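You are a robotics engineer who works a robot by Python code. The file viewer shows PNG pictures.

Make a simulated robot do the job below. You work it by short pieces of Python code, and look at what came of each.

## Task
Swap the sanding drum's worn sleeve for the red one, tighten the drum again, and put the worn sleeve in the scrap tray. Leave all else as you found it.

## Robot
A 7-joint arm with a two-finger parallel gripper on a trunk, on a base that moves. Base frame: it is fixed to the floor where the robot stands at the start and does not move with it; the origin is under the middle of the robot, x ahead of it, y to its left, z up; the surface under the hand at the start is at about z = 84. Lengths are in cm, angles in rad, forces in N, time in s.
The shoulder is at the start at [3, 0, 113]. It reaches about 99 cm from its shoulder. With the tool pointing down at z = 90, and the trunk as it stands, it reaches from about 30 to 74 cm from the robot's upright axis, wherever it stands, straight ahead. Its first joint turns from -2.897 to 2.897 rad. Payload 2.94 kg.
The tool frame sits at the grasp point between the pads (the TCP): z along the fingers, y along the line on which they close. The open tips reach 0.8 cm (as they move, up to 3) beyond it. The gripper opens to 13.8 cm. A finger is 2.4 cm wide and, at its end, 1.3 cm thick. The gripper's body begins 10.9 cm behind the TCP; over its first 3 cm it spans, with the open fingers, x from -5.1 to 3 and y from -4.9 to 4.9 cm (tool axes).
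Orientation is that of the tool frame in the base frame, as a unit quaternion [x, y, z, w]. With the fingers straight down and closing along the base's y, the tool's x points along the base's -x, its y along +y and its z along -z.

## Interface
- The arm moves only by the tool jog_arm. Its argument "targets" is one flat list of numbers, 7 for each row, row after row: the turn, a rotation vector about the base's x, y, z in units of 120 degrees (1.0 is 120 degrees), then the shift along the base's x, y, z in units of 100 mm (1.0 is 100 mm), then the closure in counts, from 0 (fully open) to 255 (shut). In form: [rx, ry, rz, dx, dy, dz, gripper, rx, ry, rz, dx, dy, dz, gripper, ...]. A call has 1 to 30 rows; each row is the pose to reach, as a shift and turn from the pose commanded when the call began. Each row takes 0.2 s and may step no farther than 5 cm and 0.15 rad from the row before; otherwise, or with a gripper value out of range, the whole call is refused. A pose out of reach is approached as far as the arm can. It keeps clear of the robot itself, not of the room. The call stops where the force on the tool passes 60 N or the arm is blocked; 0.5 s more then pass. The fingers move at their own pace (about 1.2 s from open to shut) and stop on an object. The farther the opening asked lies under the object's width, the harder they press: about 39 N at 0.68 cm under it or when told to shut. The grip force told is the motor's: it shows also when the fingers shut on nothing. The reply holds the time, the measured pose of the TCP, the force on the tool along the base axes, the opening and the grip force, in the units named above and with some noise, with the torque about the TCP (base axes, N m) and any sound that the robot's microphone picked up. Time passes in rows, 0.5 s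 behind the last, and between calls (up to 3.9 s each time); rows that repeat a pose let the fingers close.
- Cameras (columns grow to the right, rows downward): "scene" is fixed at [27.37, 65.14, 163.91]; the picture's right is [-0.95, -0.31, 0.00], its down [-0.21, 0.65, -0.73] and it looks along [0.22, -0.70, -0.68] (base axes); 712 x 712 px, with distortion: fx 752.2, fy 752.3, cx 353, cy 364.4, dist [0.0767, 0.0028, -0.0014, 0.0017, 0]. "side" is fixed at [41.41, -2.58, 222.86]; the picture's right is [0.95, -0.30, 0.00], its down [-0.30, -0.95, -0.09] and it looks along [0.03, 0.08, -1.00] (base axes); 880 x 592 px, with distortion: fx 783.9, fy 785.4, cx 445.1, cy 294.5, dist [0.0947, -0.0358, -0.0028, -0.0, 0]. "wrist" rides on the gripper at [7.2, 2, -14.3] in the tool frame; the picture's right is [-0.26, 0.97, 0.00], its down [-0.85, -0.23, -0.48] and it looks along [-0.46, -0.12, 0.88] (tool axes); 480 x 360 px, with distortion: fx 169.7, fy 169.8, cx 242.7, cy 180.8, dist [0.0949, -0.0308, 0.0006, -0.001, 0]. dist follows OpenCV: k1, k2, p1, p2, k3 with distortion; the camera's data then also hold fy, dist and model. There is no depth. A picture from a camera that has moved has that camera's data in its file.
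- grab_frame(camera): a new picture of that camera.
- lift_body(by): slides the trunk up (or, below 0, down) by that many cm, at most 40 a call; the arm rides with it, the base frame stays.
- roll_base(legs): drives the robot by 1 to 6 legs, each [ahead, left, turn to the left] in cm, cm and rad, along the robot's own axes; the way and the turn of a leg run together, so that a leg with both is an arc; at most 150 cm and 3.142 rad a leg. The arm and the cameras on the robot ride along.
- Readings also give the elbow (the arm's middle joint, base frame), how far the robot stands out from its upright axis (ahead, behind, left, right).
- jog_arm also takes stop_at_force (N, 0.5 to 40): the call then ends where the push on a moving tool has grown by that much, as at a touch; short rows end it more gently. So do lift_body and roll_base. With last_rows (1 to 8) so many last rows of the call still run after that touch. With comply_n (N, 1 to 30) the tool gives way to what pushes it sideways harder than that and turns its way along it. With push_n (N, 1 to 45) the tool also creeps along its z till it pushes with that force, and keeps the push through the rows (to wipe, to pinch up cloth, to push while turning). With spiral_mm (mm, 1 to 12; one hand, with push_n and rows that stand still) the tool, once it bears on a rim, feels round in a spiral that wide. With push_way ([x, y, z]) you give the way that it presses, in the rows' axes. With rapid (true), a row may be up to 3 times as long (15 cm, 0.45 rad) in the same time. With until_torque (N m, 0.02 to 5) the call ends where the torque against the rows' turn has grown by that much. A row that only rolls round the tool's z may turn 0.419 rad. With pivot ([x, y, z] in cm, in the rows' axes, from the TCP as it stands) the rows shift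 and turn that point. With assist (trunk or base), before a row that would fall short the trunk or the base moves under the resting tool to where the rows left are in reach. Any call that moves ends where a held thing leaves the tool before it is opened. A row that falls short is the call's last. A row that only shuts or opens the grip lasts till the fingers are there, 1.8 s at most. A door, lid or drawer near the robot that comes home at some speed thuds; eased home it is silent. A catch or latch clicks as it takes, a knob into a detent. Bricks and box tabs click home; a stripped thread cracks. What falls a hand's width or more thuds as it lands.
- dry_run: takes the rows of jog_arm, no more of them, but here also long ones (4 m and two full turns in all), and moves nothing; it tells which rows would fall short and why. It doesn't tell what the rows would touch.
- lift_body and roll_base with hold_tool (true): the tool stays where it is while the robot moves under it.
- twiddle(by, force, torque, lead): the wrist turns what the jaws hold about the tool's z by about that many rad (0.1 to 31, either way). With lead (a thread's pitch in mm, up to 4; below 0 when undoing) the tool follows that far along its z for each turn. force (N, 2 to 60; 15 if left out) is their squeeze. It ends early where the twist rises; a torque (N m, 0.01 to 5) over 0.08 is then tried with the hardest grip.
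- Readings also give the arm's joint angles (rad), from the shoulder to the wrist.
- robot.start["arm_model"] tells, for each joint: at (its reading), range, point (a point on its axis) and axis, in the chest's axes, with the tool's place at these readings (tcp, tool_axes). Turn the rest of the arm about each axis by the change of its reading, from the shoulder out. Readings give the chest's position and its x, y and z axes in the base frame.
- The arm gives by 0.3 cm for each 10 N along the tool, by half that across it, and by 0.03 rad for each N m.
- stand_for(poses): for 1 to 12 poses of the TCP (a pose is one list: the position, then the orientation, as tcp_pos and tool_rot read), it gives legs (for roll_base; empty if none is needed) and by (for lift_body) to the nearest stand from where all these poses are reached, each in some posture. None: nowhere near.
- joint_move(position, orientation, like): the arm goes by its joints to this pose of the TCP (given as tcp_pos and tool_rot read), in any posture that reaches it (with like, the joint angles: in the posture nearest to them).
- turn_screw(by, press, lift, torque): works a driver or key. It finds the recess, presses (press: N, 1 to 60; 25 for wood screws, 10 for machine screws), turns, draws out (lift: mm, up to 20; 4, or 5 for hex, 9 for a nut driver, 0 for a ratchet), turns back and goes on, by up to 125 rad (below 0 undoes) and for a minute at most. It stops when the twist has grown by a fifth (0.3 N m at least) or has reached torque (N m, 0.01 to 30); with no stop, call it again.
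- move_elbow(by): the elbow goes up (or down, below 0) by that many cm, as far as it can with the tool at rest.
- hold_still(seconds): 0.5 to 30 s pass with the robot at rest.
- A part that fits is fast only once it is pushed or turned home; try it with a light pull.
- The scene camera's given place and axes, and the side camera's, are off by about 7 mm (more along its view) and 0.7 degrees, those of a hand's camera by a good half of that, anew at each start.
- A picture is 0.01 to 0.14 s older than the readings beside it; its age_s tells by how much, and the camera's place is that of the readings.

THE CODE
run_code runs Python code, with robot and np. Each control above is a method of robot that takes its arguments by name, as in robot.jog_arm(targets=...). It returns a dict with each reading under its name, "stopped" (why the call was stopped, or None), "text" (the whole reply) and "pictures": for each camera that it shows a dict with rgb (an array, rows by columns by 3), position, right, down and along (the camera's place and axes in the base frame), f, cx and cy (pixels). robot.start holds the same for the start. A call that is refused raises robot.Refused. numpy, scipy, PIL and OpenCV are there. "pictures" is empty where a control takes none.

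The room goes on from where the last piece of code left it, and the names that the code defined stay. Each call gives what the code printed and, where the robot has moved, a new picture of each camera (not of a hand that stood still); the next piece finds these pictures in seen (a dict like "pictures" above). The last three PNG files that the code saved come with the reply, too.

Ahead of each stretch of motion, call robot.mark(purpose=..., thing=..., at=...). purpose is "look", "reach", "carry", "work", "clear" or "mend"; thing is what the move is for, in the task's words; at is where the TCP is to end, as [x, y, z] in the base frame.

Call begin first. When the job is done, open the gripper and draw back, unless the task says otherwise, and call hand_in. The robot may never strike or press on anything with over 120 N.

Request:
begin()

```text
The code runs in /workdir/runs/start0.
time_s: 0.0
tcp_pos: [48.08, -3.73, 114.12]
tool_rot: [0.0, 1.0, 0.0, 0.0]
wrist_force: [-0.5, 0.2, 0.4]
ft_torque: [0.0, 0.0, 0.01]
finger_gap: 13.82
grip_force: 0.0
joint angles: [-0.063, 0.206, -0.168, 1.641, 0.035, 1.299, -0.11]
elbow: [13.96, 0.03, 147.47]
trunk travel left (down, up): [-35.0, 10.4]
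robot x, y, heading: [-0.34, -0.1, -0.004]
stands out: [53.2, 28.3, 28.3, 28.3]
chest position: [0.05, -0.06, 112.9]
chest axes: [[1.0, 0.0, 0.0], [0.0, 1.0, 0.0], [0.0, 0.0, 1.0]]
at 0 s; pictures: scene, wrist, side
```

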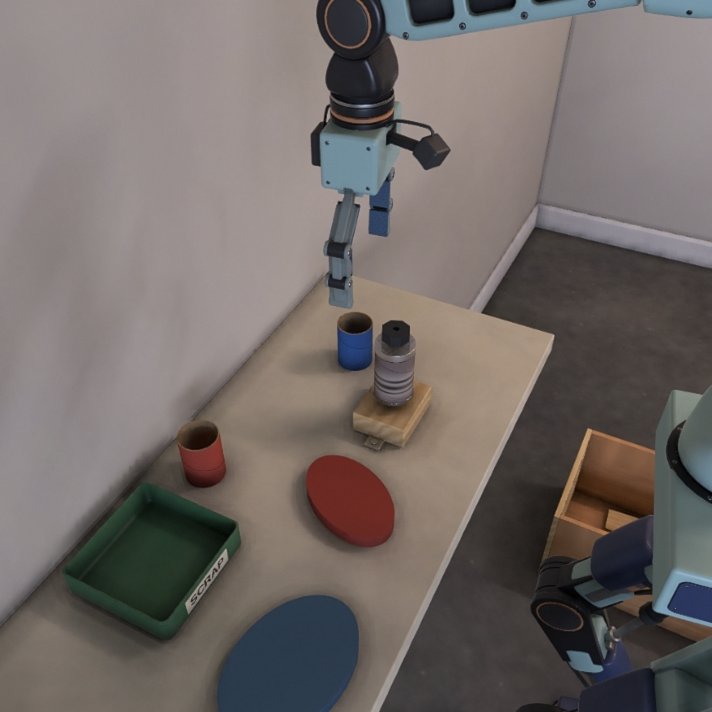

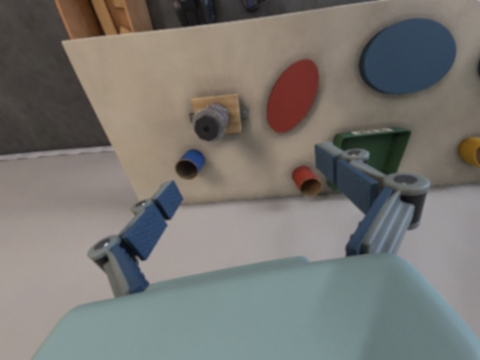

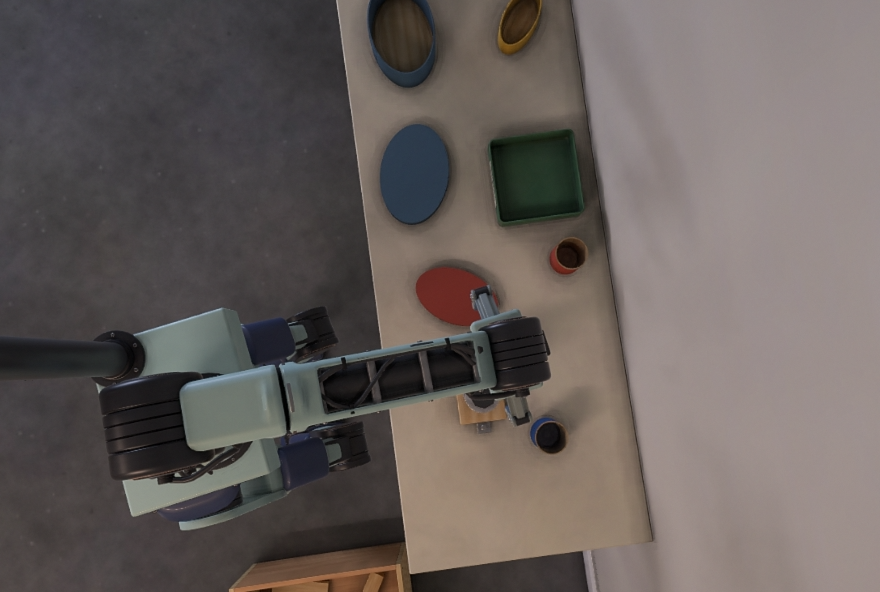

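```python
from PIL import Image
import cv2
print(robot.start.keys())
for k,p in robot.start['pictures'].items():
    print(k,{a:b for a,b in p.items() if a!='rgb'})
print(robot.start['arm_model'])
def crop(p,box,s,name):
    im=Image.fromarray(np.asarray(p['rgb']).astype('uint8')).crop(box)
    im=im.resize((int(im.width*s),int(im.height*s)),Image.BICUBIC); im.save(name)
P=robot.start['pictures']
crop(P['scene'],(320,295,450,465),6,'a.png')
crop(P['side'],(430,370,590,470),6,'b.png')
crop(P['wrist'],(160,80,270,190),8,'c.png')
```

```text
dict_keys(['stopped', 'text', 'time_s', 'tcp_pos', 'tool_rot', 'wrist_force', 'ft_torque', 'finger_gap', 'grip_force', 'joint angles', 'elbow', 'trunk travel left (down, up)', 'robot x, y, heading', 'stands out', 'chest position', 'chest axes', 'pictures', 'arm_model'])
scene {'position': array([ 27.37,  65.14, 163.91]), 'right': array([-0.9521, -0.3057,  0.    ]), 'down': array([-0.2088,  0.6505, -0.7303]), 'along': array([ 0.2232, -0.6953, -0.6832]), 'f': 752.2, 'cx': 353.0, 'cy': 364.4, 'fy': 752.3, 'dist': array([ 0.0767,  0.0028, -0.0014,  0.0017,  0.    ]), 'model': 'radial', 'age_s': 0.024}
wrist {'position': array([ 40.77,  -1.69, 128.54]), 'right': array([ 2.619e-01,  9.651e-01, -5.000e-04]), 'down': array([ 0.8489, -0.2301,  0.4758]), 'along': array([ 0.4592, -0.1251, -0.8795]), 'f': 169.7, 'cx': 242.7, 'cy': 180.8, 'fy': 169.8, 'dist': array([ 0.0949, -0.0308,  0.0006, -0.001 ,  0.    ]), 'model': 'radial', 'age_s': 0.022}
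side {'position': array([ 41.41,  -2.58, 222.86]), 'right': array([ 0.9542, -0.2991,  0.    ]), 'down': array([-0.298 , -0.9507, -0.0862]), 'along': array([ 0.0258,  0.0822, -0.9963]), 'f': 783.9, 'cx': 445.1, 'cy': 294.5, 'fy': 785.4, 'dist': array([ 0.0947, -0.0358, -0.0028, -0.    ,  0.    ]), 'model': 'radial', 'age_s': 0.023}
{'at': [-0.06248, 0.20525, -0.16685, 1.64026, 0.03543, 1.29887, -0.11065], 'range': [[-2.86234, 2.86234], [-1.46608, 2.05949], [-2.56563, 2.56563], [0.03491, 2.56563], [-2.86234, 2.86234], [-2.00713, 2.00713], [-3.00197, 3.00197]], 'point': [[3.0, 0.0, -14.0], [3.0, 0.0, 0.0], [5.2, 0.14, 10.57], [13.66, 0.1, 34.56], [25.3, -1.07, 34.84], [48.09, -3.6, 28.45], [48.09, -3.6, 21.45]], 'axis': [[0.0, 0.0, -1.0], [-0.0624, 0.9981, 0.0], [0.2035, 0.0127, 0.979], [0.1008, 0.9943, -0.0339], [0.9574, -0.1062, -0.2685], [0.1103, 0.9939, 0.0002], [0.0002, 0.0002, -1.0]], 'slides': [False, False, False, False, False, False, False], 'tcp': [48.1, -3.6, 1.25], 'tool_axes': [[-1.0, -0.0001, -0.0002], [-0.0001, 1.0, 0.0002], [0.0002, 0.0002, -1.0]]}
at 0 s; pictures: a.png, b.png, c.png
```

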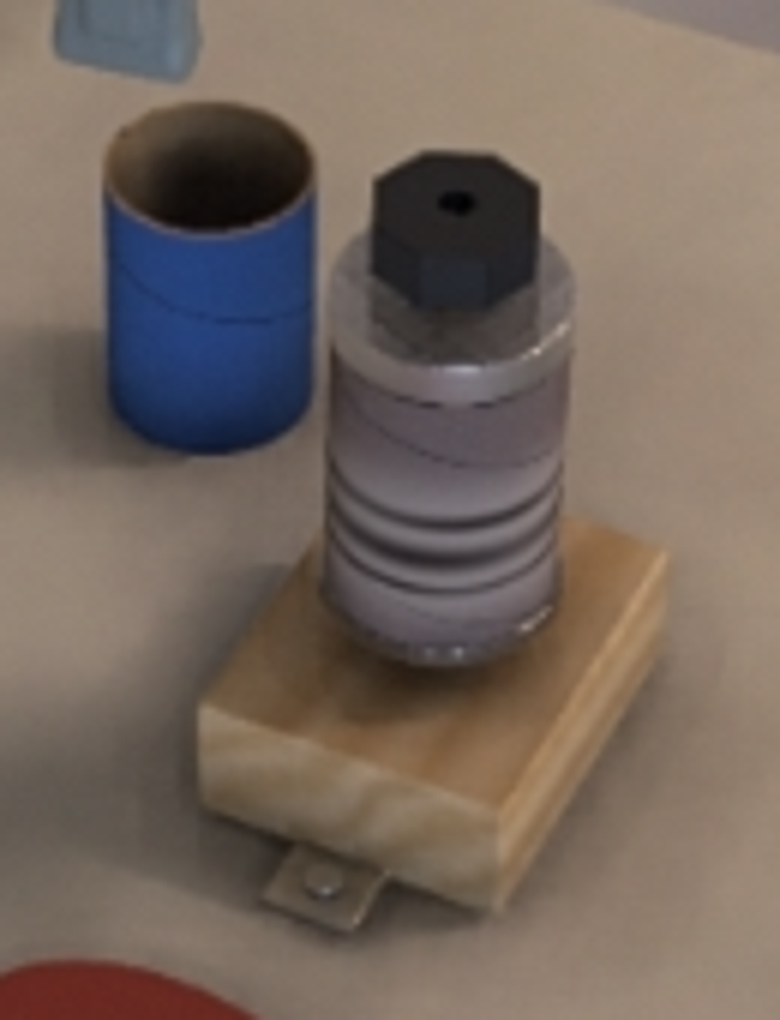

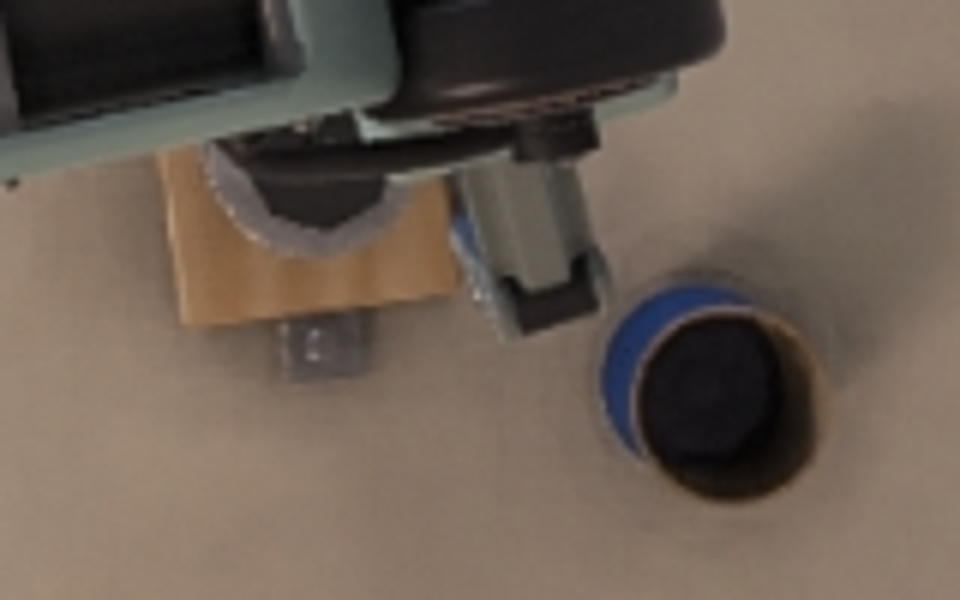

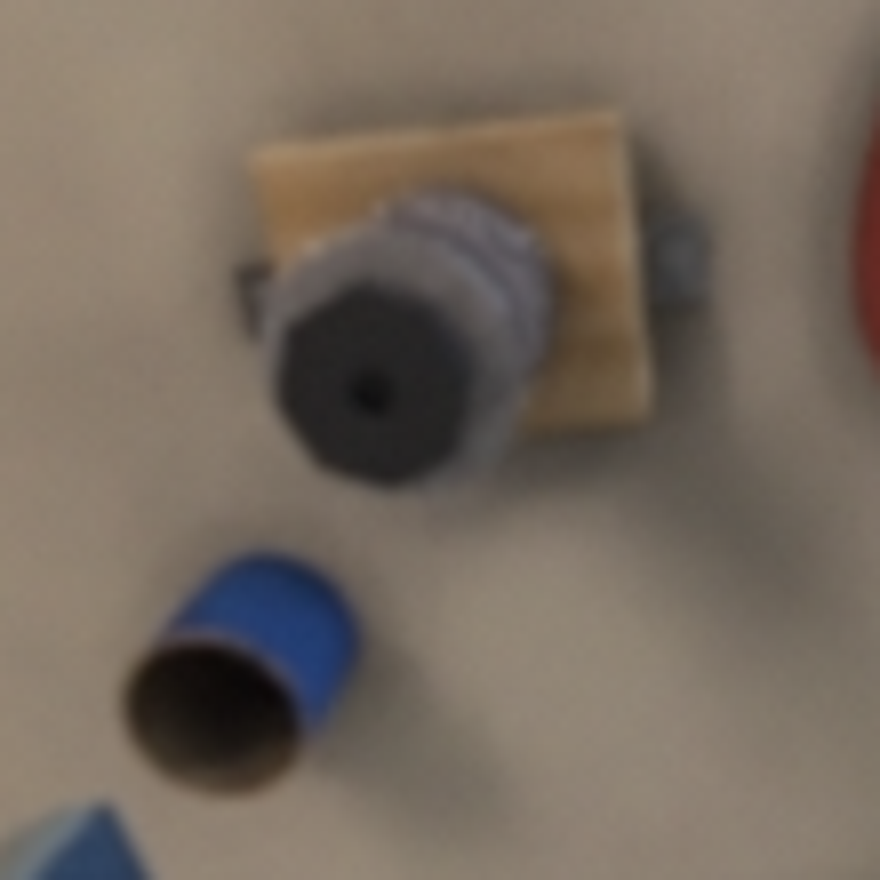

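```python
from scipy.spatial.transform import Rotation as R
from scipy.optimize import least_squares
def K(p): return np.array([[p['f'],0,p['cx']],[0,p['fy'],p['cy']],[0,0,1.]])
def Rm(p): return np.array([p['right'],p['down'],p['along']])
def ray(p,uv):
    n=cv2.undistortPointsIter(np.array([[uv]],float),K(p),np.array(p['dist'],float),None,None,(3,100,1e-10))[0,0]
    d=Rm(p).T@np.array([n[0],n[1],1]); return np.array(p['position'],float),d/np.linalg.norm(d)
def proj(p,X):
    X=np.atleast_2d(np.array(X,float)); c=(X-p['position'])@Rm(p).T
    return cv2.projectPoints(c,np.zeros(3),np.zeros(3),K(p),np.array(p['dist'],float))[0][:,0]
def onz(p,uv,z):
    o,d=ray(p,uv); return o+d*(z-o[2])/d[2]
def tri(*a):
    A=np.zeros((3,3));b=np.zeros(3);rs=[]
    for p,uv in a:
        o,d=ray(p,uv);M=np.eye(3)-np.outer(d,d);A+=M;b+=M@o;rs.append((o,M))
    X=np.linalg.solve(A,b); return X.round(2),[round(float(np.linalg.norm(M@(X-o))),2) for o,M in rs]
def uc(box,s,x,y): return (box[0]+(x+.5)/s-.5, box[1]+(y+.5)/s-.5)
A=lambda x,y:(P['scene'],uc((320,295),6,x,y))
B=lambda x,y:(P['side'],uc((430,370),6,x,y))
C=lambda x,y:(P['wrist'],uc((160,80),8,x,y))
print('nut top',tri(A(456,203),C(370,395)))
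print('blue top',tri(A(210,168),B(731,404),C(215,716)),tri(A(210,168),B(731,404)))
print('block corner -x -y',tri(A(670,550),B(183,323),C(250,152)))
print('block corner -x +y',tri(A(500,812),C(622,110)))
print('block corner +x +y',tri(A(200,705),C(652,418)))
print('screw +y',tri(A(322,880),C(680,255)))
crop(P['scene'],(160,405,250,500),8,'a.png')
crop(P['side'],(470,110,610,290),5,'b.png')
crop(P['wrist'],(280,110,420,210),6,'c.png')
```

```text
nut top (array([45.15, -9.24, 99.07]), [0.15, 0.15])
blue top (array([ 54.5 , -19.9 ,  89.26]), [0.08, 0.27, 0.2]) (array([ 54.55, -19.79,  89.33]), [0.17, 0.17])
block corner -x -y (array([ 40.42, -13.37,  85.87]), [0.07, 0.34, 0.4])
block corner -x +y (array([41.84, -3.1 , 86.62]), [0.22, 0.22])
block corner +x +y (array([49.71, -4.54, 86.19]), [0.04, 0.04])
screw +y (array([45.97, -2.59, 83.36]), [0.14, 0.14])
at 0 s; pictures: a.png, b.png, c.png
```

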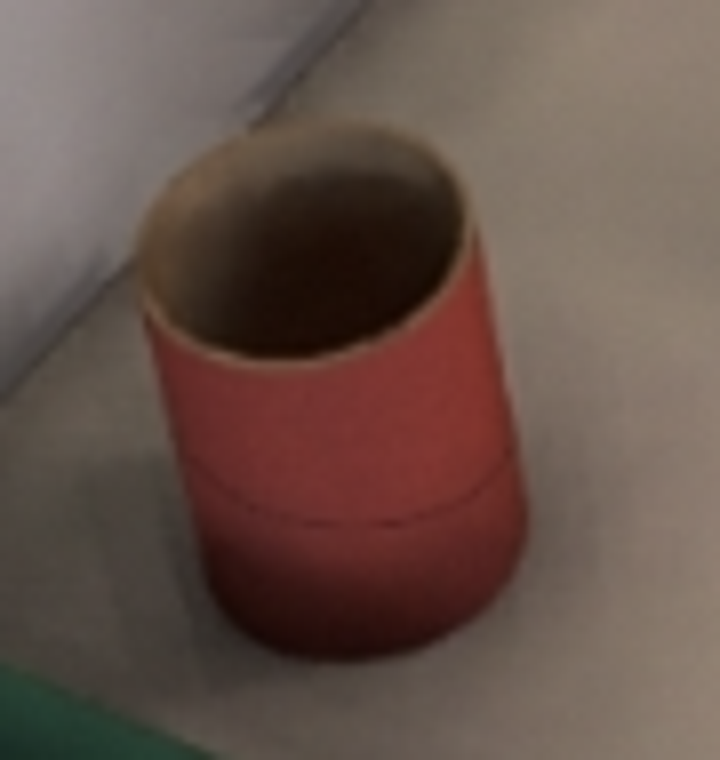

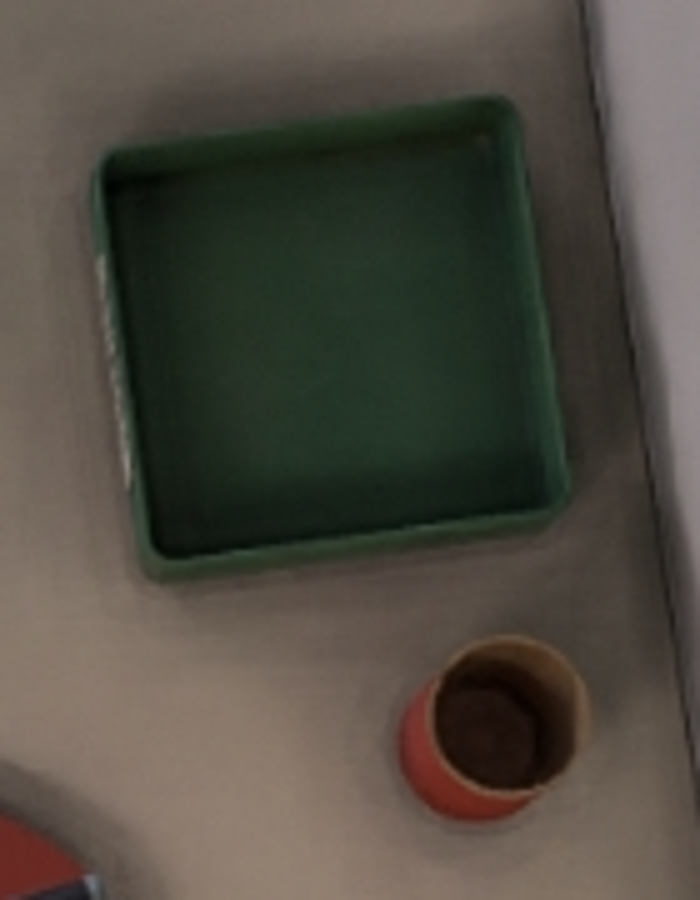

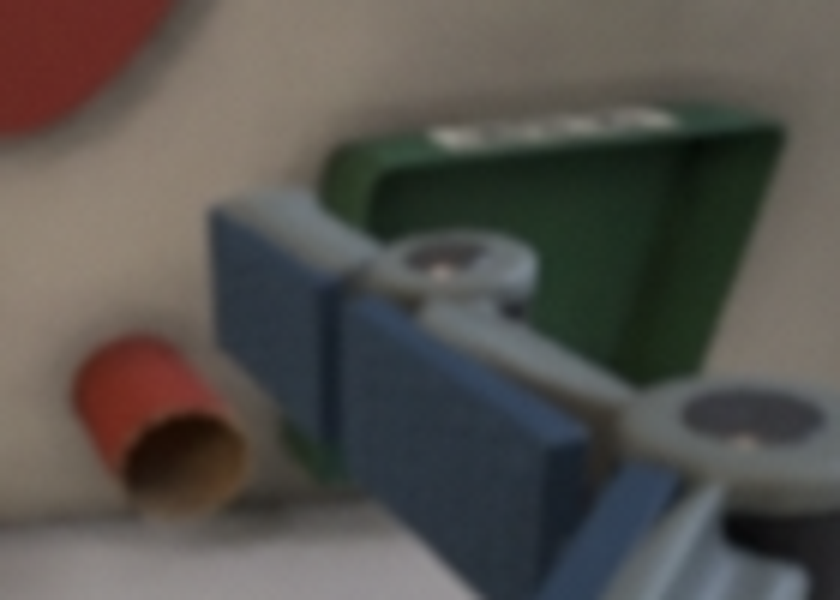

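```python
A2=lambda x,y:(P['scene'],uc((160,405),8,x,y))
B2=lambda x,y:(P['side'],uc((470,110),5,x,y))
C2=lambda x,y:(P['wrist'],uc((280,110),6,x,y))
print('red top',tri(A2(308,243),B2(511,714),C2(185,466)),tri(A2(308,243),B2(511,714)))
print('tray corners', tri((P['scene'],(239,523)),B2(152,562)), tri((P['scene'],(143,484)),B2(568,510)),tri((P['scene'],(64,570)),B2(514,97)),tri((P['scene'],(163,626)),B2(97,158)))
print('table corners', tri((P['scene'],(554,336)),(P['side'],(410,573)),(P['wrist'],(62,41))), tri((P['scene'],(329,272)),(P['side'],(652,541))))
def circ(c,r,z,n=90):
    t=np.linspace(0,2*np.pi,n); return np.c_[c[0]+r*np.cos(t),c[1]+r*np.sin(t),np.full(n,z)]
def over(p,box,s,curves,name):
    im=Image.fromarray(np.asarray(p['rgb']).astype('uint8')).crop(box)
    im=np.array(im.resize((int(im.width*s),int(im.height*s)),Image.BICUBIC))
    for c in curves:
        uv=(proj(p,c)-box[:2]+.5)*s-.5
        for q in uv: cv2.circle(im,(int(round(q[0])),int(round(q[1]))),1,(0,255,0),-1)
    Image.fromarray(im).save(name)
def fitc(obs,x0):
    # obs list of (pic,uv) on one horizontal circle
    def f(x):
        return [np.linalg.norm(onz(p,uv,x[2])[:2]-x[:2])-x[3] for p,uv in obs]
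    r=least_squares(f,x0); return r.x.round(2),np.abs(r.fun).max().round(2)
print(fitc([A2(140,260),A2(476,215),A2(320,117),A2(275,371),A2(190,160),A2(420,320),B2(432,710),B2(591,715),B2(510,634),B2(520,794)],[63,6,90,2.7]))
print(fitc([A(104,170),A(317,168),A(210,100),A(210,237),B(635,400),B(829,405),B(730,306),B(735,503)],[54,-20,90,2.7]))
# drum along its axis in the scene camera
def onaxis(p,uv,c):
    o,d=ray(p,uv); t=((np.array(c)-o[:2])@d[:2])/(d[:2]@d[:2]); X=o+t*d; return X.round(2)
def onfront(p,uv,c,r):
    o,d=ray(p,uv); t=((np.array(c)-o[:2])@d[:2])/(d[:2]@d[:2]); t-=r/np.linalg.norm(d[:2]); return (o+t*d).round(2)
c=(45.15,-9.24)
for n,a in dict(nutL=A(372,205),nutR=A(541,205),washL=A(329,300),washR=A(577,300),slL=A(329,400),slR=A(571,400),slL2=A(324,570),slR2=A(561,570)).items():
    X=onaxis(*a,c); print(n,X,np.linalg.norm(X[:2]-c).round(2))
for n,a,r in [('nut front top',A(455,257),1.7),('nut front bot',A(453,308),1.7),('wash top',A(452,368),2.7),('wash bot',A(450,402),2.7),('sleeve bot',A(442,650),2.65),('flange bot',A(442,668),2.7)]:
    print(n,onfront(*a,c,r))
```

```text
red top (array([67.14,  8.97, 90.12]), [0.51, 0.48, 0.32]) (array([67.3 ,  8.66, 89.54]), [0.41, 0.41])
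tray corners (array([57.61, 17.83, 86.54]), [0.36, 0.36]) (array([72.36, 15.32, 85.41]), [0.31, 0.31]) (array([74.64, 29.62, 86.15]), [0.62, 0.62]) (array([60.22, 32.24, 85.91]), [0.35, 0.35])
table corners (array([ 24.47, -35.24,  82.05]), [0.33, 0.32, 0.54]) (array([ 66.87, -43.22,  79.86]), [0.02, 0.02])
(array([67.26,  8.61, 89.43,  2.76]), np.float64(0.4))
(array([ 54.56, -19.81,  89.33,   2.72]), np.float64(0.19))
nutL [47.09 -8.72 98.97] 2.01
nutR [43.47 -9.6  99.19] 1.72
washL [47.95 -8.46 96.15] 2.91
washR [42.53 -9.77 96.5 ] 2.67
slL [47.89 -8.48 93.06] 2.84
slR [42.49 -9.78 93.44] 2.71
slL2 [47.9  -8.47 87.52] 2.86
slR2 [42.42 -9.79 87.94] 2.78
nut front top [44.86 -7.56 99.  ]
nut front bot [44.85 -7.56 97.5 ]
wash top [44.57 -6.6  96.62]
wash bot [44.57 -6.6  95.6 ]
sleeve bot [44.48 -6.68 87.62]
flange bot [44.45 -6.63 87.07]
at 0 s; pictures: none, as the robot has not moved
```

```python
def avg(cam,n=6):
    ps=[robot.grab_frame(camera=cam)['pictures'][cam] for i in range(n)]
    p=dict(ps[-1]); p['rgb']=np.mean([q['rgb'].astype(float) for q in ps],0).round().astype('uint8'); return p
r=robot.grab_frame(camera='scene'); print(r['text'])
S0=avg('scene');W0=avg('wrist');D0=avg('side')
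tcp0=np.array(robot.start['tcp_pos'])
def tipcurves(tcp,q,gap,ext):
    Rt=R.from_quat(q).as_matrix(); out=[]
    for sg in (1,-1):
        pts=[[x,sg*y,ext] for x in np.linspace(-1.2,1.2,13) for y in (gap/2,gap/2+1.3)]
        out.append(np.array(pts)@Rt.T+tcp)
    return out
cv=tipcurves(tcp0,[0,1,0,0],13.82,.8)
over(S0,(310,180,410,320),7,cv,'a.png')
over(W0,(130,120,380,250),4,cv,'b.png')
g=dict(S0); g['rgb']=(255*(S0['rgb']/255.)**.55).astype('uint8')
crop(g,(365,312,425,412),10,'c.png')
```

```text
taken
at 0 s; pictures: a.png, b.png, c.png
```

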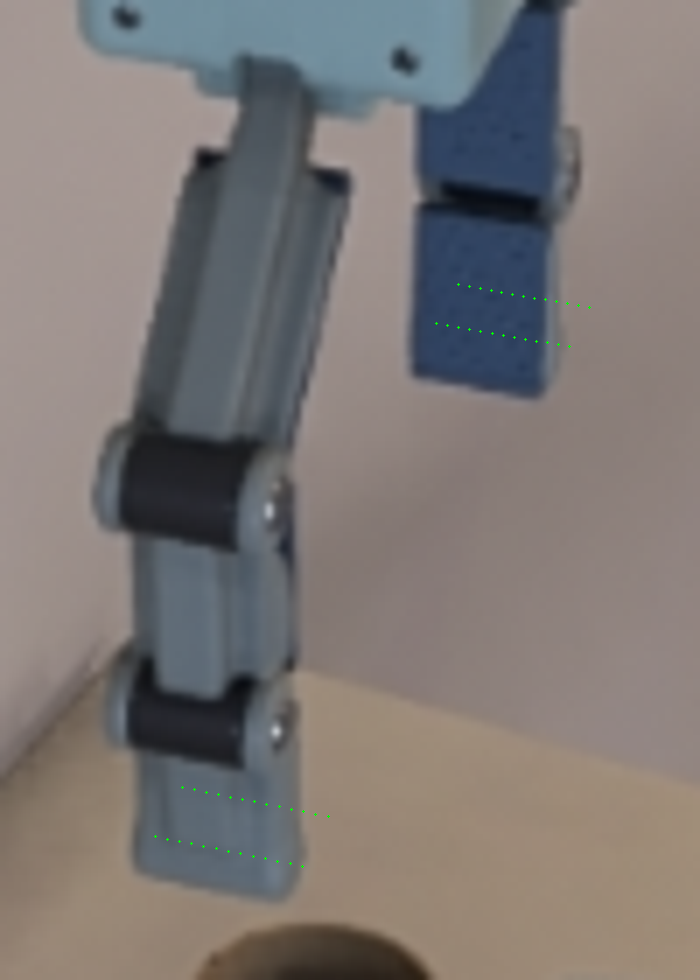

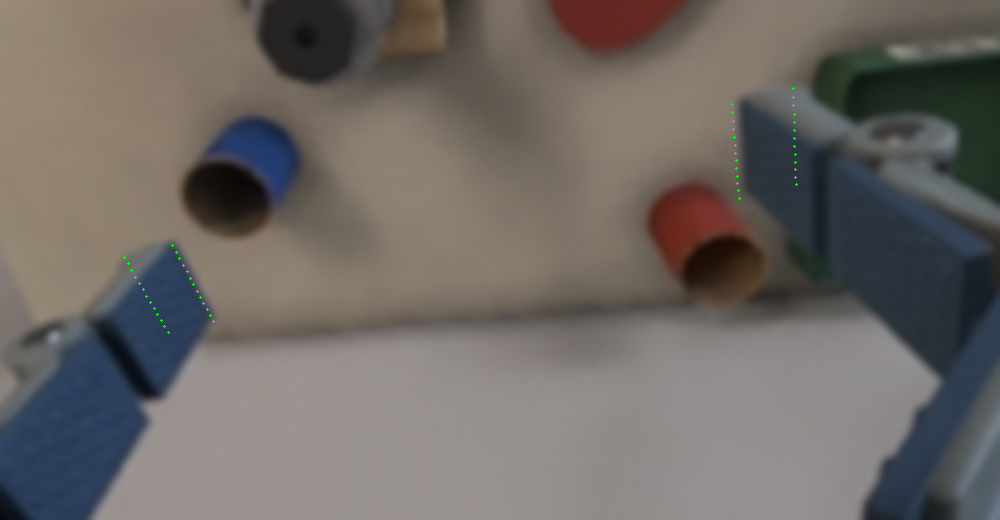

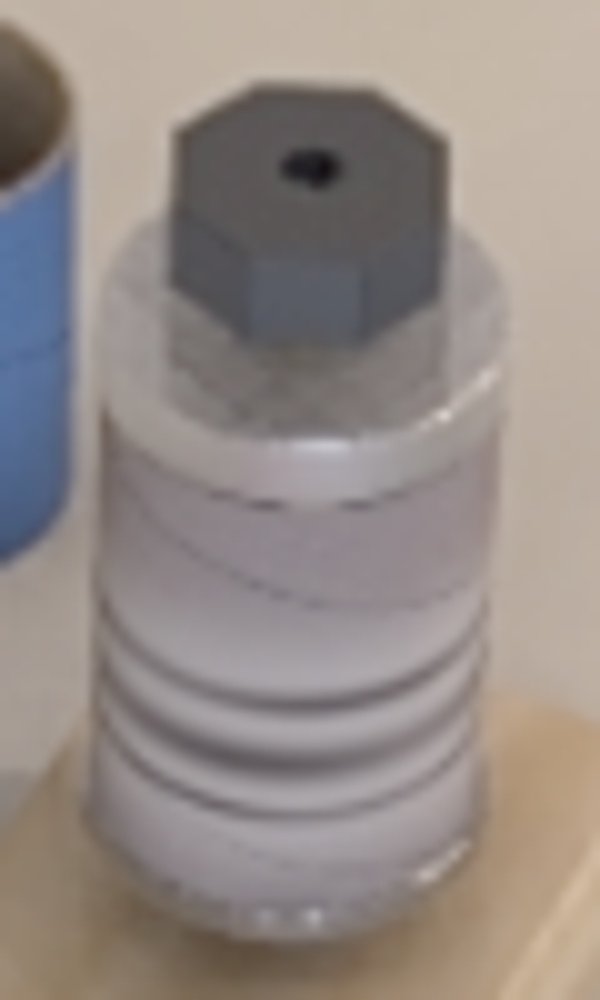

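```python
WPOS=np.array([7.2,2,-14.3])
def corr(p,x,cam):
    q=dict(p); M=Rm(p)   # rows right, down, along
    q['position']=np.array(p['position'])+M.T@x[:3]
    M2=R.from_rotvec(x[3:6]).as_matrix()@M
    q['right'],q['down'],q['along']=M2; return q
CI={'scene':0,'side':1,'wrist':2}
OBS=[]  # (cam,pic,name or xyz,uv,sigma)
def add(cam,pic,name,uv,s=.7): OBS.append((cam,pic,name,np.array(uv,float),s))
def toolpt(r,v): return np.array(r['tcp_pos'])+R.from_quat(r['tool_rot']).apply(v)
st=robot.start
add('scene',S0,toolpt(st,[-1.2,-6.91,.8]),uc((310,180),7,412,378),1)
add('scene',S0,toolpt(st,[1.2,-6.91,.8]),uc((310,180),7,543,397),1)
for v,u in [([1.2,-6.91,.8],(172,243)),([-1.2,-6.91,.8],(214,320)),([1.2,6.91,.8],(741,99)),([-1.2,6.91,.8],(745,190))]:
    add('wrist',W0,toolpt(st,v),uc((130,120),4,*u),1.2)
for n,l in dict(nut=[A(456,203),C(370,395)],blue=[A(210,168),B(731,404),C(215,716)],b1=[A(670,550),B(183,323),C(250,152)],b2=[A(500,812),C(622,110)],b3=[A(200,705),C(652,418)],scr=[A(322,880),C(680,255)],red=[A2(308,243),B2(511,714),C2(185,466)],
   t1=[(P['scene'],(554,336)),(P['side'],(410,573)),(P['wrist'],(62,41))]).items():
    for p,uv in l:
        cam=[k for k in P if P[k] is p][0]; add(cam,p,n,uv,1.5 if n=='t1' else .7)
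def ba(extra=None):
    names=sorted({o[2] for o in OBS if isinstance(o[2],str)})
    x0=[np.zeros(18)]+[tri(*[(o[1],o[3]) for o in OBS if isinstance(o[2],str) and o[2]==n])[0] for n in names]
    x0=np.concatenate(x0)
    sig=np.array([.5,.5,.9,.009,.009,.009]*2+[.25,.25,.4,.005,.005,.005])
    def f(x):
        res=[x[:18]/sig]
        for cam,p,n,uv,s in OBS:
            X=x[18+3*names.index(n):21+3*names.index(n)] if isinstance(n,str) else n
            i=CI[cam]; res.append((proj(corr(p,x[6*i:6*i+6],cam),X)[0]-uv)/s)
        if extra: res.append(extra({n:x[18+3*i:21+3*i] for i,n in enumerate(names)}))
        return np.concatenate(res)
    r=least_squares(f,x0,loss='soft_l1',f_scale=2)
    global CX,PT
    CX={c:r.x[6*i:6*i+6] for c,i in CI.items()}
    PT={n:r.x[18+3*i:21+3*i] for i,n in enumerate(names)}
    cov=np.linalg.inv(r.jac.T@r.jac); sd=np.sqrt(np.diag(cov))
    for c in CX: print(c,CX[c].round(3))
    for i,n in enumerate(names): print(n,PT[n].round(2),sd[18+3*i:21+3*i].round(2))
    print('max res',np.abs(r.fun).max().round(2),'rms',r.fun.std().round(2))
ba(lambda T:np.array([(T['b1'][2]-T['b2'][2])/.1,(T['b3'][2]-T['b2'][2])/.1,(T['red'][2]-T['blue'][2])/.1]))
cc=lambda p,cam:corr(p,CX[cam],cam)
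V=np.array([onz(cc(S0,'scene'),uc((365,312),10,*u),PT['nut'][2]) for u in [(258,84),(372,88),(449,143),(445,215),(362,260),(250,257),(170,203),(174,130)]])
c=V.mean(0); d=V-c; ang=np.arctan2(d[:,1],d[:,0]); print(c,np.linalg.norm(d,axis=1).round(2),np.degrees(np.angle(np.exp(8j*ang).mean())/8))
```

```text
scene [ 0.129 -0.199 -0.92  -0.006 -0.002 -0.006]
side [-0.096  0.034  0.589  0.001  0.005  0.002]
wrist [-0.046  0.079  0.203 -0.     0.002 -0.001]
b1 [ 40.1  -13.06  87.37] [0.14 0.21 0.37]
b2 [41.8  -3.33 87.4 ] [0.15 0.18 0.37]
b3 [49.48 -4.59 87.39] [0.17 0.19 0.37]
blue [ 53.81 -19.29  91.12] [0.17 0.25 0.36]
nut [ 44.9   -9.02 100.42] [0.11 0.19 0.29]
red [66.49  8.76 91.13] [0.27 0.17 0.36]
scr [45.86 -2.74 84.38] [0.17 0.21 0.45]
t1 [ 24.29 -34.92  83.02] [0.26 0.47 0.59]
max res 1.02 rms 0.32
[ 44.8741939   -8.94901287 100.41645103] [1.94 1.96 1.96 1.95 1.89 1.93 1.97 1.98] -9.198203071664178
at 0 s; pictures: none, as the robot has not moved
```

```python
from scipy.interpolate import PchipInterpolator
Q0=R.from_quat([0,1,0,0])
def yawof(r):
    y=R.from_quat(r['tool_rot']).apply([0,1,0]); return np.arctan2(-y[0],y[1])
CMD=dict(p=np.array(st['tcp_pos'],float),yaw=0.0,g=0)
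LOG=[]
def show(r):
    global last
    last=r; LOG.append(r)
    z=R.from_quat(r['tool_rot']).apply([0,0,1])
    print('t',r['time_s'],'pos',r['tcp_pos'],'yaw %.3f'%yawof(r),'z',z.round(3),'F',r['wrist_force'],'T',r['ft_torque'],'gap',r['finger_gap'],'grip',r['grip_force'],'j',r['joint angles'],'stop',r['stopped'])
    for l in r['text'].split('\n'):
        if not l.startswith(('time_s','tcp_pos','tool_rot','wrist_force','ft_torque','finger_gap','grip_force','joint angles','elbow','trunk','robot x','stands out','chest')): print('   ',l)
def plan(wps,v=3.5,w=.13,hold=0):
    # wps: list of (pos,yaw,grip); one flowing path through them
    pts=[np.r_[CMD['p'],CMD['yaw'],CMD['g']]]+[np.r_[p,y,g] for p,y,g in wps]
    pts=np.array(pts,float)
    seg=[max(np.linalg.norm(b[:3]-a[:3])/v,abs(b[3]-a[3])/w,.5) for a,b in zip(pts[:-1],pts[1:])]
    s=np.r_[0,np.cumsum(seg)]; f=PchipInterpolator(s,pts)
    n=int(np.ceil(s[-1]))+1
    while True:
        u=np.linspace(0,1,n+1); k=min(.5,1.5/n)
        vel=np.minimum(1,np.minimum((u[:-1]+.5/n)/k,(1-u[:-1]-.5/n)/k)); uu=np.r_[0,np.cumsum(vel)]/vel.sum()
        X=f(uu*s[-1]); d=np.diff(X,axis=0)
        if np.linalg.norm(d[:,:3],axis=1).max()<4.9 and np.abs(d[:,3]).max()<max(.148,w*1.04): break
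        n+=1
    X=np.vstack([X[1:]]+[X[-1:]]*hold)
    rows=[]
    for x in X: rows+=[0,0,float((x[3]-CMD['yaw'])/(2*np.pi/3))]+[float(a) for a in (x[:3]-CMD['p'])/10]+[int(round(np.clip(x[4],0,255)))]
    return rows
def sync(r):
    CMD['p']=np.array(r['tcp_pos'],float); y=yawof(r); CMD['yaw']=y+2*np.pi*round((CMD['yaw']-y)/(2*np.pi))
def go(wps,v=3.5,w=.13,hold=0,**kw):
    rows=plan(wps,v,w,hold)
    r=robot.jog_arm(targets=rows,**kw)
    p,y,g=wps[-1]; CMD.update(p=np.array(p,float),yaw=y,g=g)
    if r['stopped'] or any(k in kw for k in('comply_n','push_n')): sync(r)
    show(r); return r
YN=np.radians(13.3)
robot.mark(purpose='reach',thing="the drum's nut",at=[44.9,-9.0,105.5])
r=go([([44.9,-9.0,105.5],YN,145)],v=2.5)
```

```text
t 1.6 pos [44.95, -8.79, 105.55] yaw 0.231 z [-0.     0.002 -1.   ] F [0.3, -0.7, 0.3] T [-0.03, 0.02, -0.01] gap 5.98 grip 0.0 j [0.047, 0.216, -0.183, 1.885, 0.047, 1.047, -0.48] stop None
    joints allow a turn about the tool's z of: [4.363, -2.618]
at 2 s; pictures: scene, wrist, side
```

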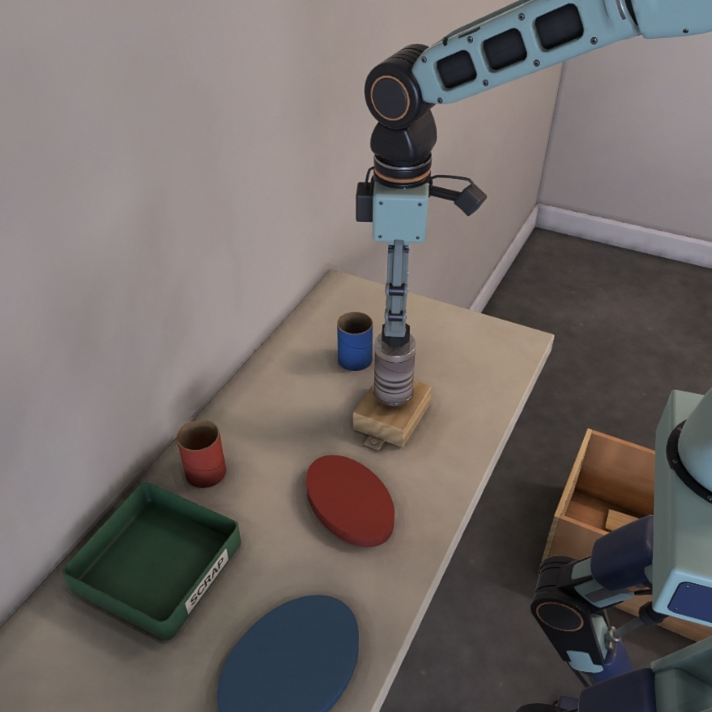

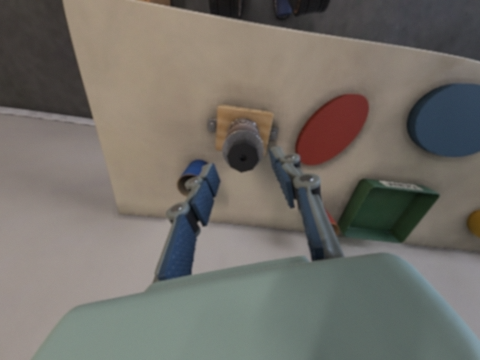

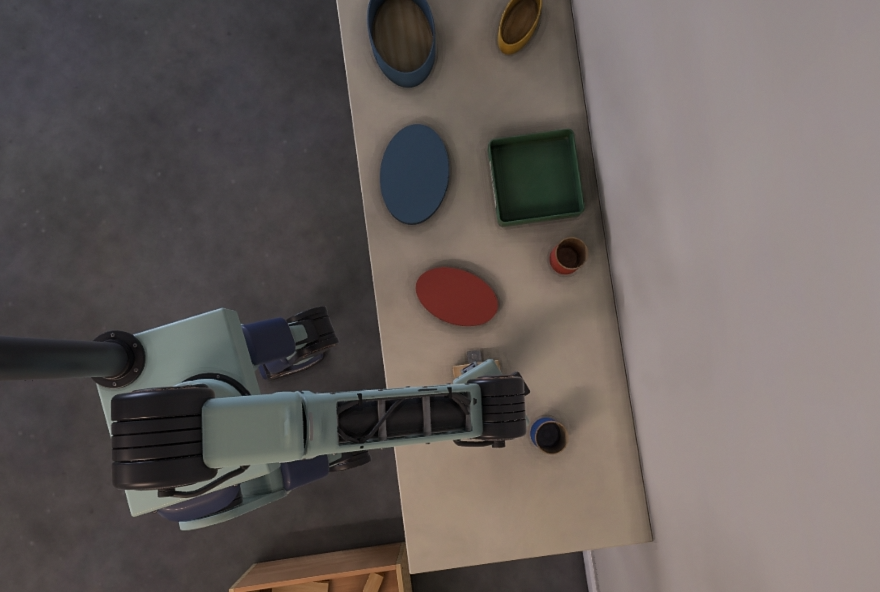

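```python
r1=r
S1=avg('scene');W1=avg('wrist')
print(W1['position'],W1['along'],r['pictures']['wrist']['position'], robot.grab_frame(camera='wrist').keys())
def gam(p,g=.6):
    q=dict(p); q['rgb']=(255*(p['rgb']/255.)**g).astype('uint8'); return q
cv=tipcurves(np.array(r['tcp_pos']),r['tool_rot'],5.98,2.7)
nutc=[circ(PT['nut'],1.95,PT['nut'][2],40)]
over(cc(gam(W1),'wrist'),(190,95,310,215),8,cv+nutc,'a.png')
over(cc(gam(S1),'scene'),(365,280,425,380),10,cv[:1],'b.png')
crop(gam(W1),(190,95,310,215),8,'c.png')
```

```text
Traceback (most recent call last):
  File "code7", line 4, in <module>
    print(W1['position'],W1['along'],r['pictures']['wrist']['position'], robot.grab_frame(camera='wrist').keys())
                                     ~~~~~~~~~~~~~^^^^^^^^^
KeyError: 'wrist'
at 2 s; pictures: none, as the robot has not moved
```

```python
print(W1['position'],W1['along'],toolpt(r1,WPOS), seen['wrist']['position'])
def gam(p,g=.6):
    q=dict(p); q['rgb']=(255*(p['rgb']/255.)**g).astype('uint8'); return q
cv=tipcurves(np.array(r['tcp_pos']),r['tool_rot'],5.98,2.7)
nutc=[circ(PT['nut'],1.95,PT['nut'][2],40)]
over(cc(gam(W1),'wrist'),(190,95,310,215),8,cv+nutc,'a.png')
over(cc(gam(S1),'scene'),(365,280,425,380),10,cv[:1],'b.png')
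crop(gam(W1),(190,95,310,215),8,'c.png')
```

```text
[ 37.48  -8.51 119.98] [ 0.474  -0.0137 -0.8804] [ 37.48675815  -8.51696385 119.85228906] [ 37.48  -8.51 119.98]
at 2 s; pictures: a.png, b.png, c.png
```

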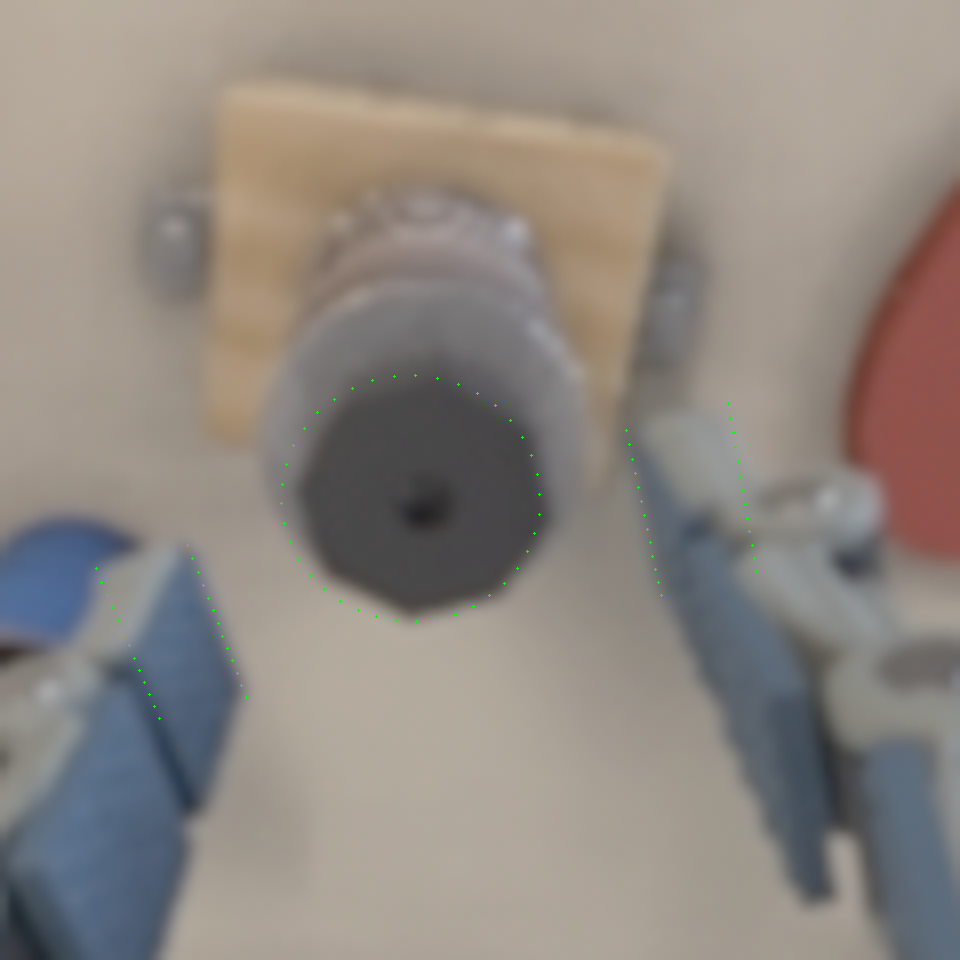

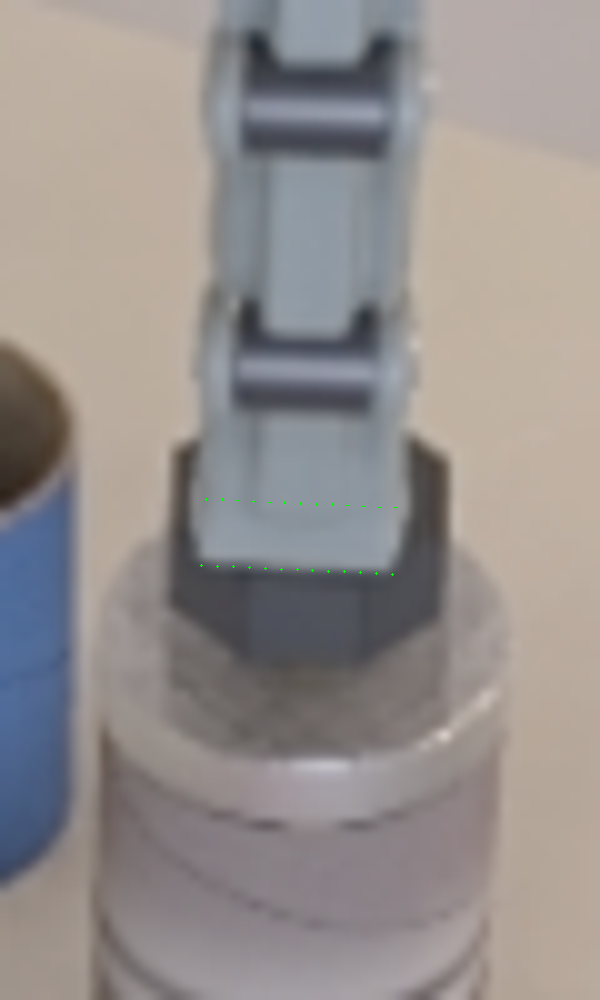

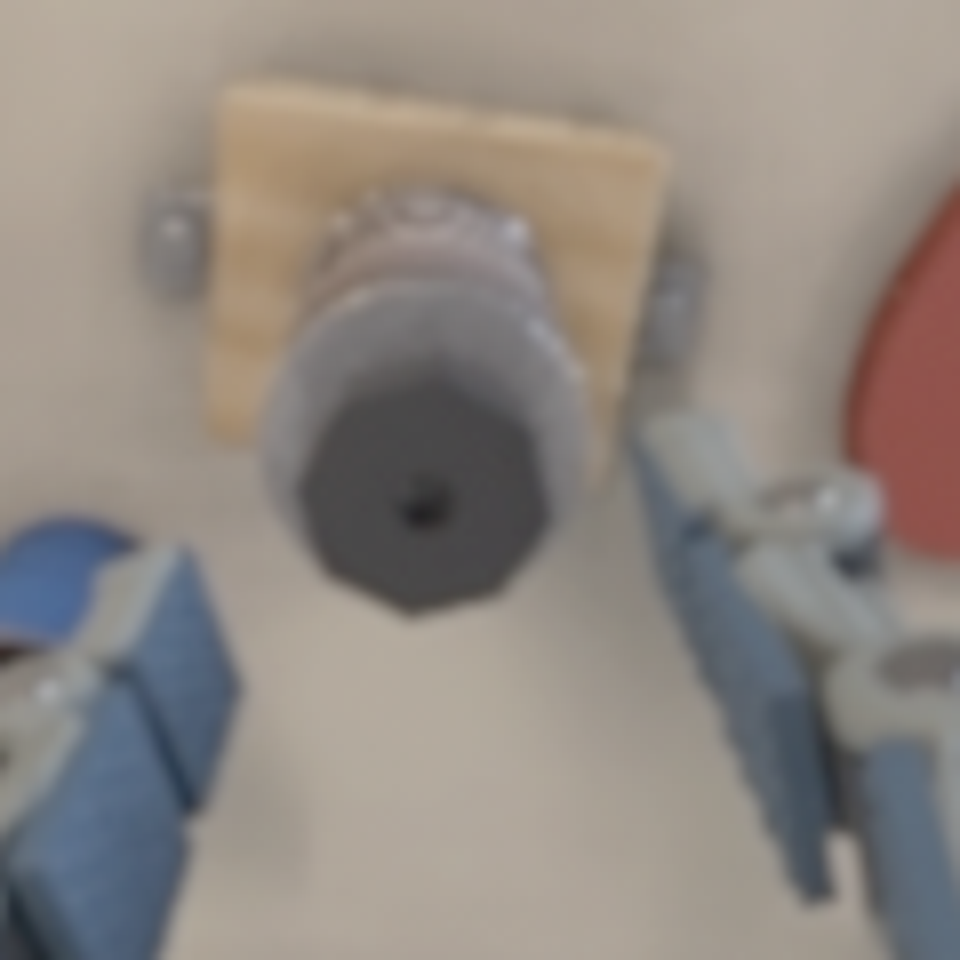

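```python
E=lambda x,y:uc((190,95),8,x,y)
add('wrist',W1,'nut',E(425,500),.5)
add('wrist',W1,'b1',E(222,85)); add('wrist',W1,'b2',E(671,146)); add('wrist',W1,'scr',E(675,303))
add('wrist',W1,'b4',E(208,440)); add('side',P['side'],'b4',B(457,292)[1])
add('wrist',W1,toolpt(r1,[1.2,-2.99,2.65]),E(184,545),1); add('wrist',W1,toolpt(r1,[-1.2,-2.99,2.65]),E(243,692),1); add('wrist',W1,toolpt(r1,[1.2,2.99,2.65]),E(634,436),1)
add('scene',S1,toolpt(r1,[0,4.29,2.65]),uc((365,280),10,297,568),1)
ex=lambda T:np.array([(T['b1'][2]-T['b2'][2])/.1,(T['b3'][2]-T['b2'][2])/.1,(T['b4'][2]-T['b2'][2])/.1,(T['red'][2]-T['blue'][2])/.1])
ba(ex)
N=PT['nut']; s0=cc(gam(S0),'scene'); w1=cc(gam(W1),'wrist')
G=lambda x,y:uc((365,312),10,x,y)
for n,a,rr in [('nut front top',G(305,259),1.8),('nut front bot',G(305,342),1.8),('wash top',G(305,440),2.8),('wash bot',G(300,507),2.8),('sleeve bot',G(290,912),2.75),('flange bot',G(290,940),2.8)]:
    print(n,onfront(s0,a,N[:2],rr))
for n,a in dict(washL=G(100,320),washR=G(511,320),slL=G(101,470),slR=G(499,470),slL2=G(92,760),slR2=G(486,760)).items():
    X=onaxis(s0,a,N[:2]); print(n,X,np.linalg.norm(X[:2]-N[:2]).round(2))
over(w1,(210,110,280,180),12,[circ(N,1.95,N[2],40),circ(N,2.8,97.9,60),circ(N,2.8,89,60)],'a.png')
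over(s0,(365,312,425,412),10,[circ(N,1.95,N[2],40),circ(N,2.8,97.9,60),circ(N,2.75,96.9,60),circ(N,2.75,89.2,60)],'b.png')
```

```text
scene [ 0.145 -0.261 -0.781 -0.006 -0.002 -0.005]
side [-0.096  0.037  0.968  0.     0.005  0.001]
wrist [-0.093  0.127  0.208 -0.003  0.    -0.002]
b1 [ 40.07 -12.9   87.57] [0.11 0.13 0.24]
b2 [41.71 -3.22 87.59] [0.11 0.12 0.23]
b3 [49.39 -4.48 87.58] [0.14 0.16 0.25]
b4 [ 47.75 -14.25  87.6 ] [0.15 0.15 0.25]
blue [ 53.72 -19.11  91.28] [0.14 0.19 0.26]
nut [ 44.8   -8.82 100.62] [0.08 0.07 0.17]
red [66.36  8.82 91.27] [0.22 0.16 0.26]
scr [45.73 -2.51 84.73] [0.13 0.14 0.28]
t1 [ 24.33 -34.6   83.29] [0.22 0.4  0.53]
max res 1.08 rms 0.42
nut front top [ 44.41  -7.06 100.59]
nut front bot [44.36 -7.07 99.16]
wash top [44.07 -6.11 98.32]
wash bot [44.09 -6.11 97.13]
sleeve bot [43.97 -6.19 89.41]
flange bot [43.94 -6.14 88.91]
washL [47.44 -8.09 97.89] 2.74
washR [42.09 -9.36 98.22] 2.76
slL [47.38 -8.11 95.16] 2.68
slR [42.11 -9.36 95.5 ] 2.74
slL2 [47.41 -8.1  89.58] 2.71
slR2 [42.   -9.37 89.98] 2.85
at 2 s; pictures: a.png, b.png
```

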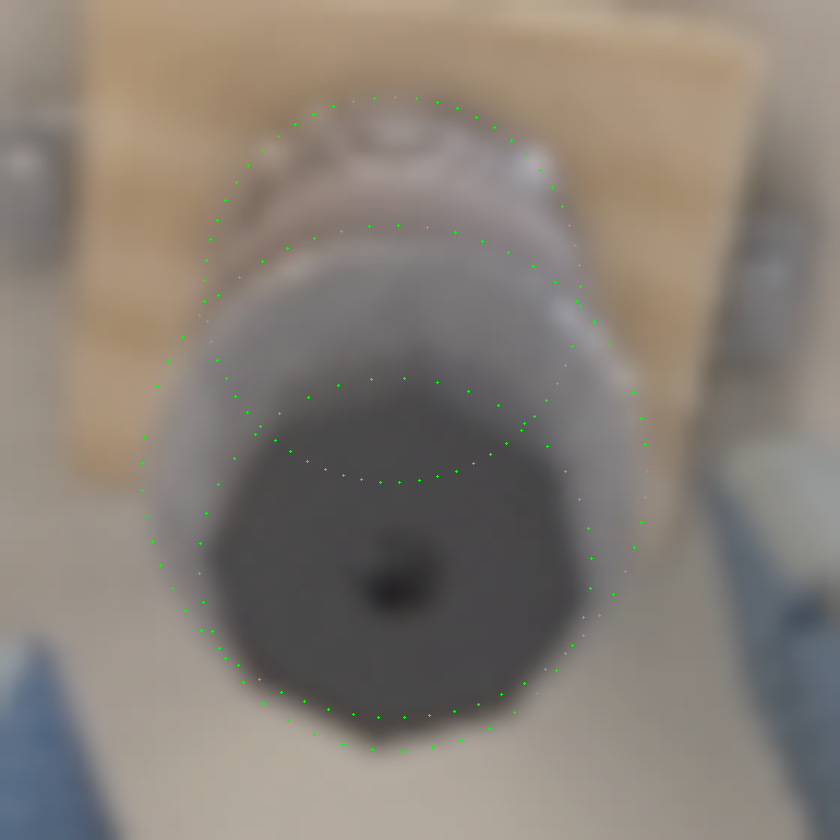

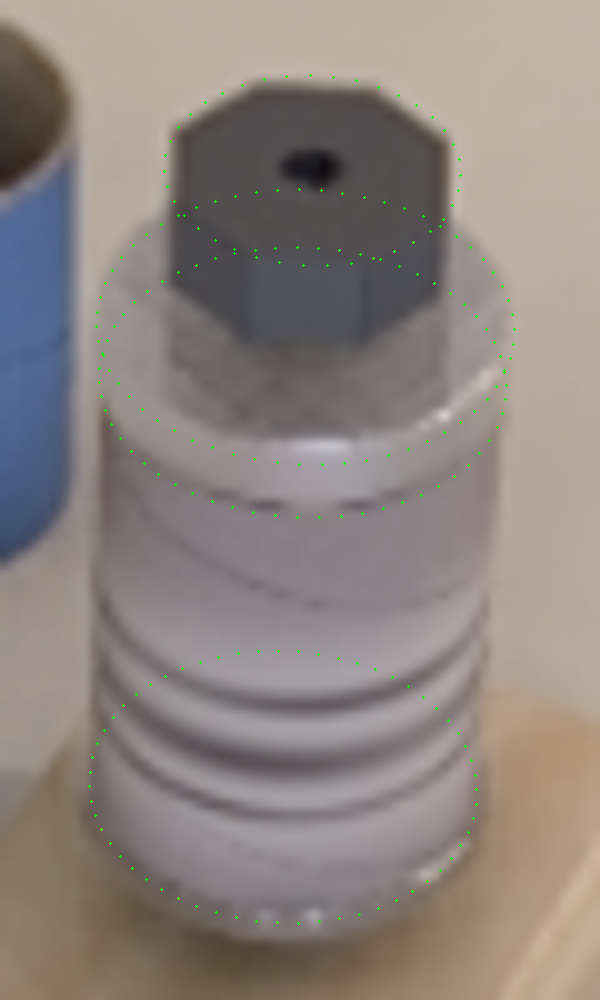

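```python
CMD['p']=np.array([44.95,-8.83,105.55])
AX=np.array([44.85,-8.82])
robot.mark(purpose='reach',thing="the drum's nut",at=[*AX,101.7])
r=go([([*AX,101.7],YN,165)],v=1.5)
r=go([([*AX,101.7],YN,255)],hold=2)
```

```text
t 3.1 pos [44.77, -8.9, 101.84] yaw 0.228 z [ 0.  0. -1.] F [-0.5, 0.3, -0.1] T [-0.04, -0.01, 0.04] gap 4.92 grip 0.4 j [0.056, 0.264, -0.178, 1.943, 0.059, 0.941, -0.492] stop None
    joints allow a turn about the tool's z of: [4.363, -2.618]
t 4.5 pos [44.76, -8.87, 101.84] yaw 0.228 z [-0.     0.002 -1.   ] F [-0.2, 1.1, -0.3] T [0.0, 0.01, -0.01] gap 3.95 grip 38.5 j [0.056, 0.264, -0.178, 1.943, 0.059, 0.941, -0.492] stop None
    mean force: [-0.36, 0.38, -0.08]
    joints allow a turn about the tool's z of: [4.363, -2.618]
at 5 s; pictures: scene, wrist, side
```

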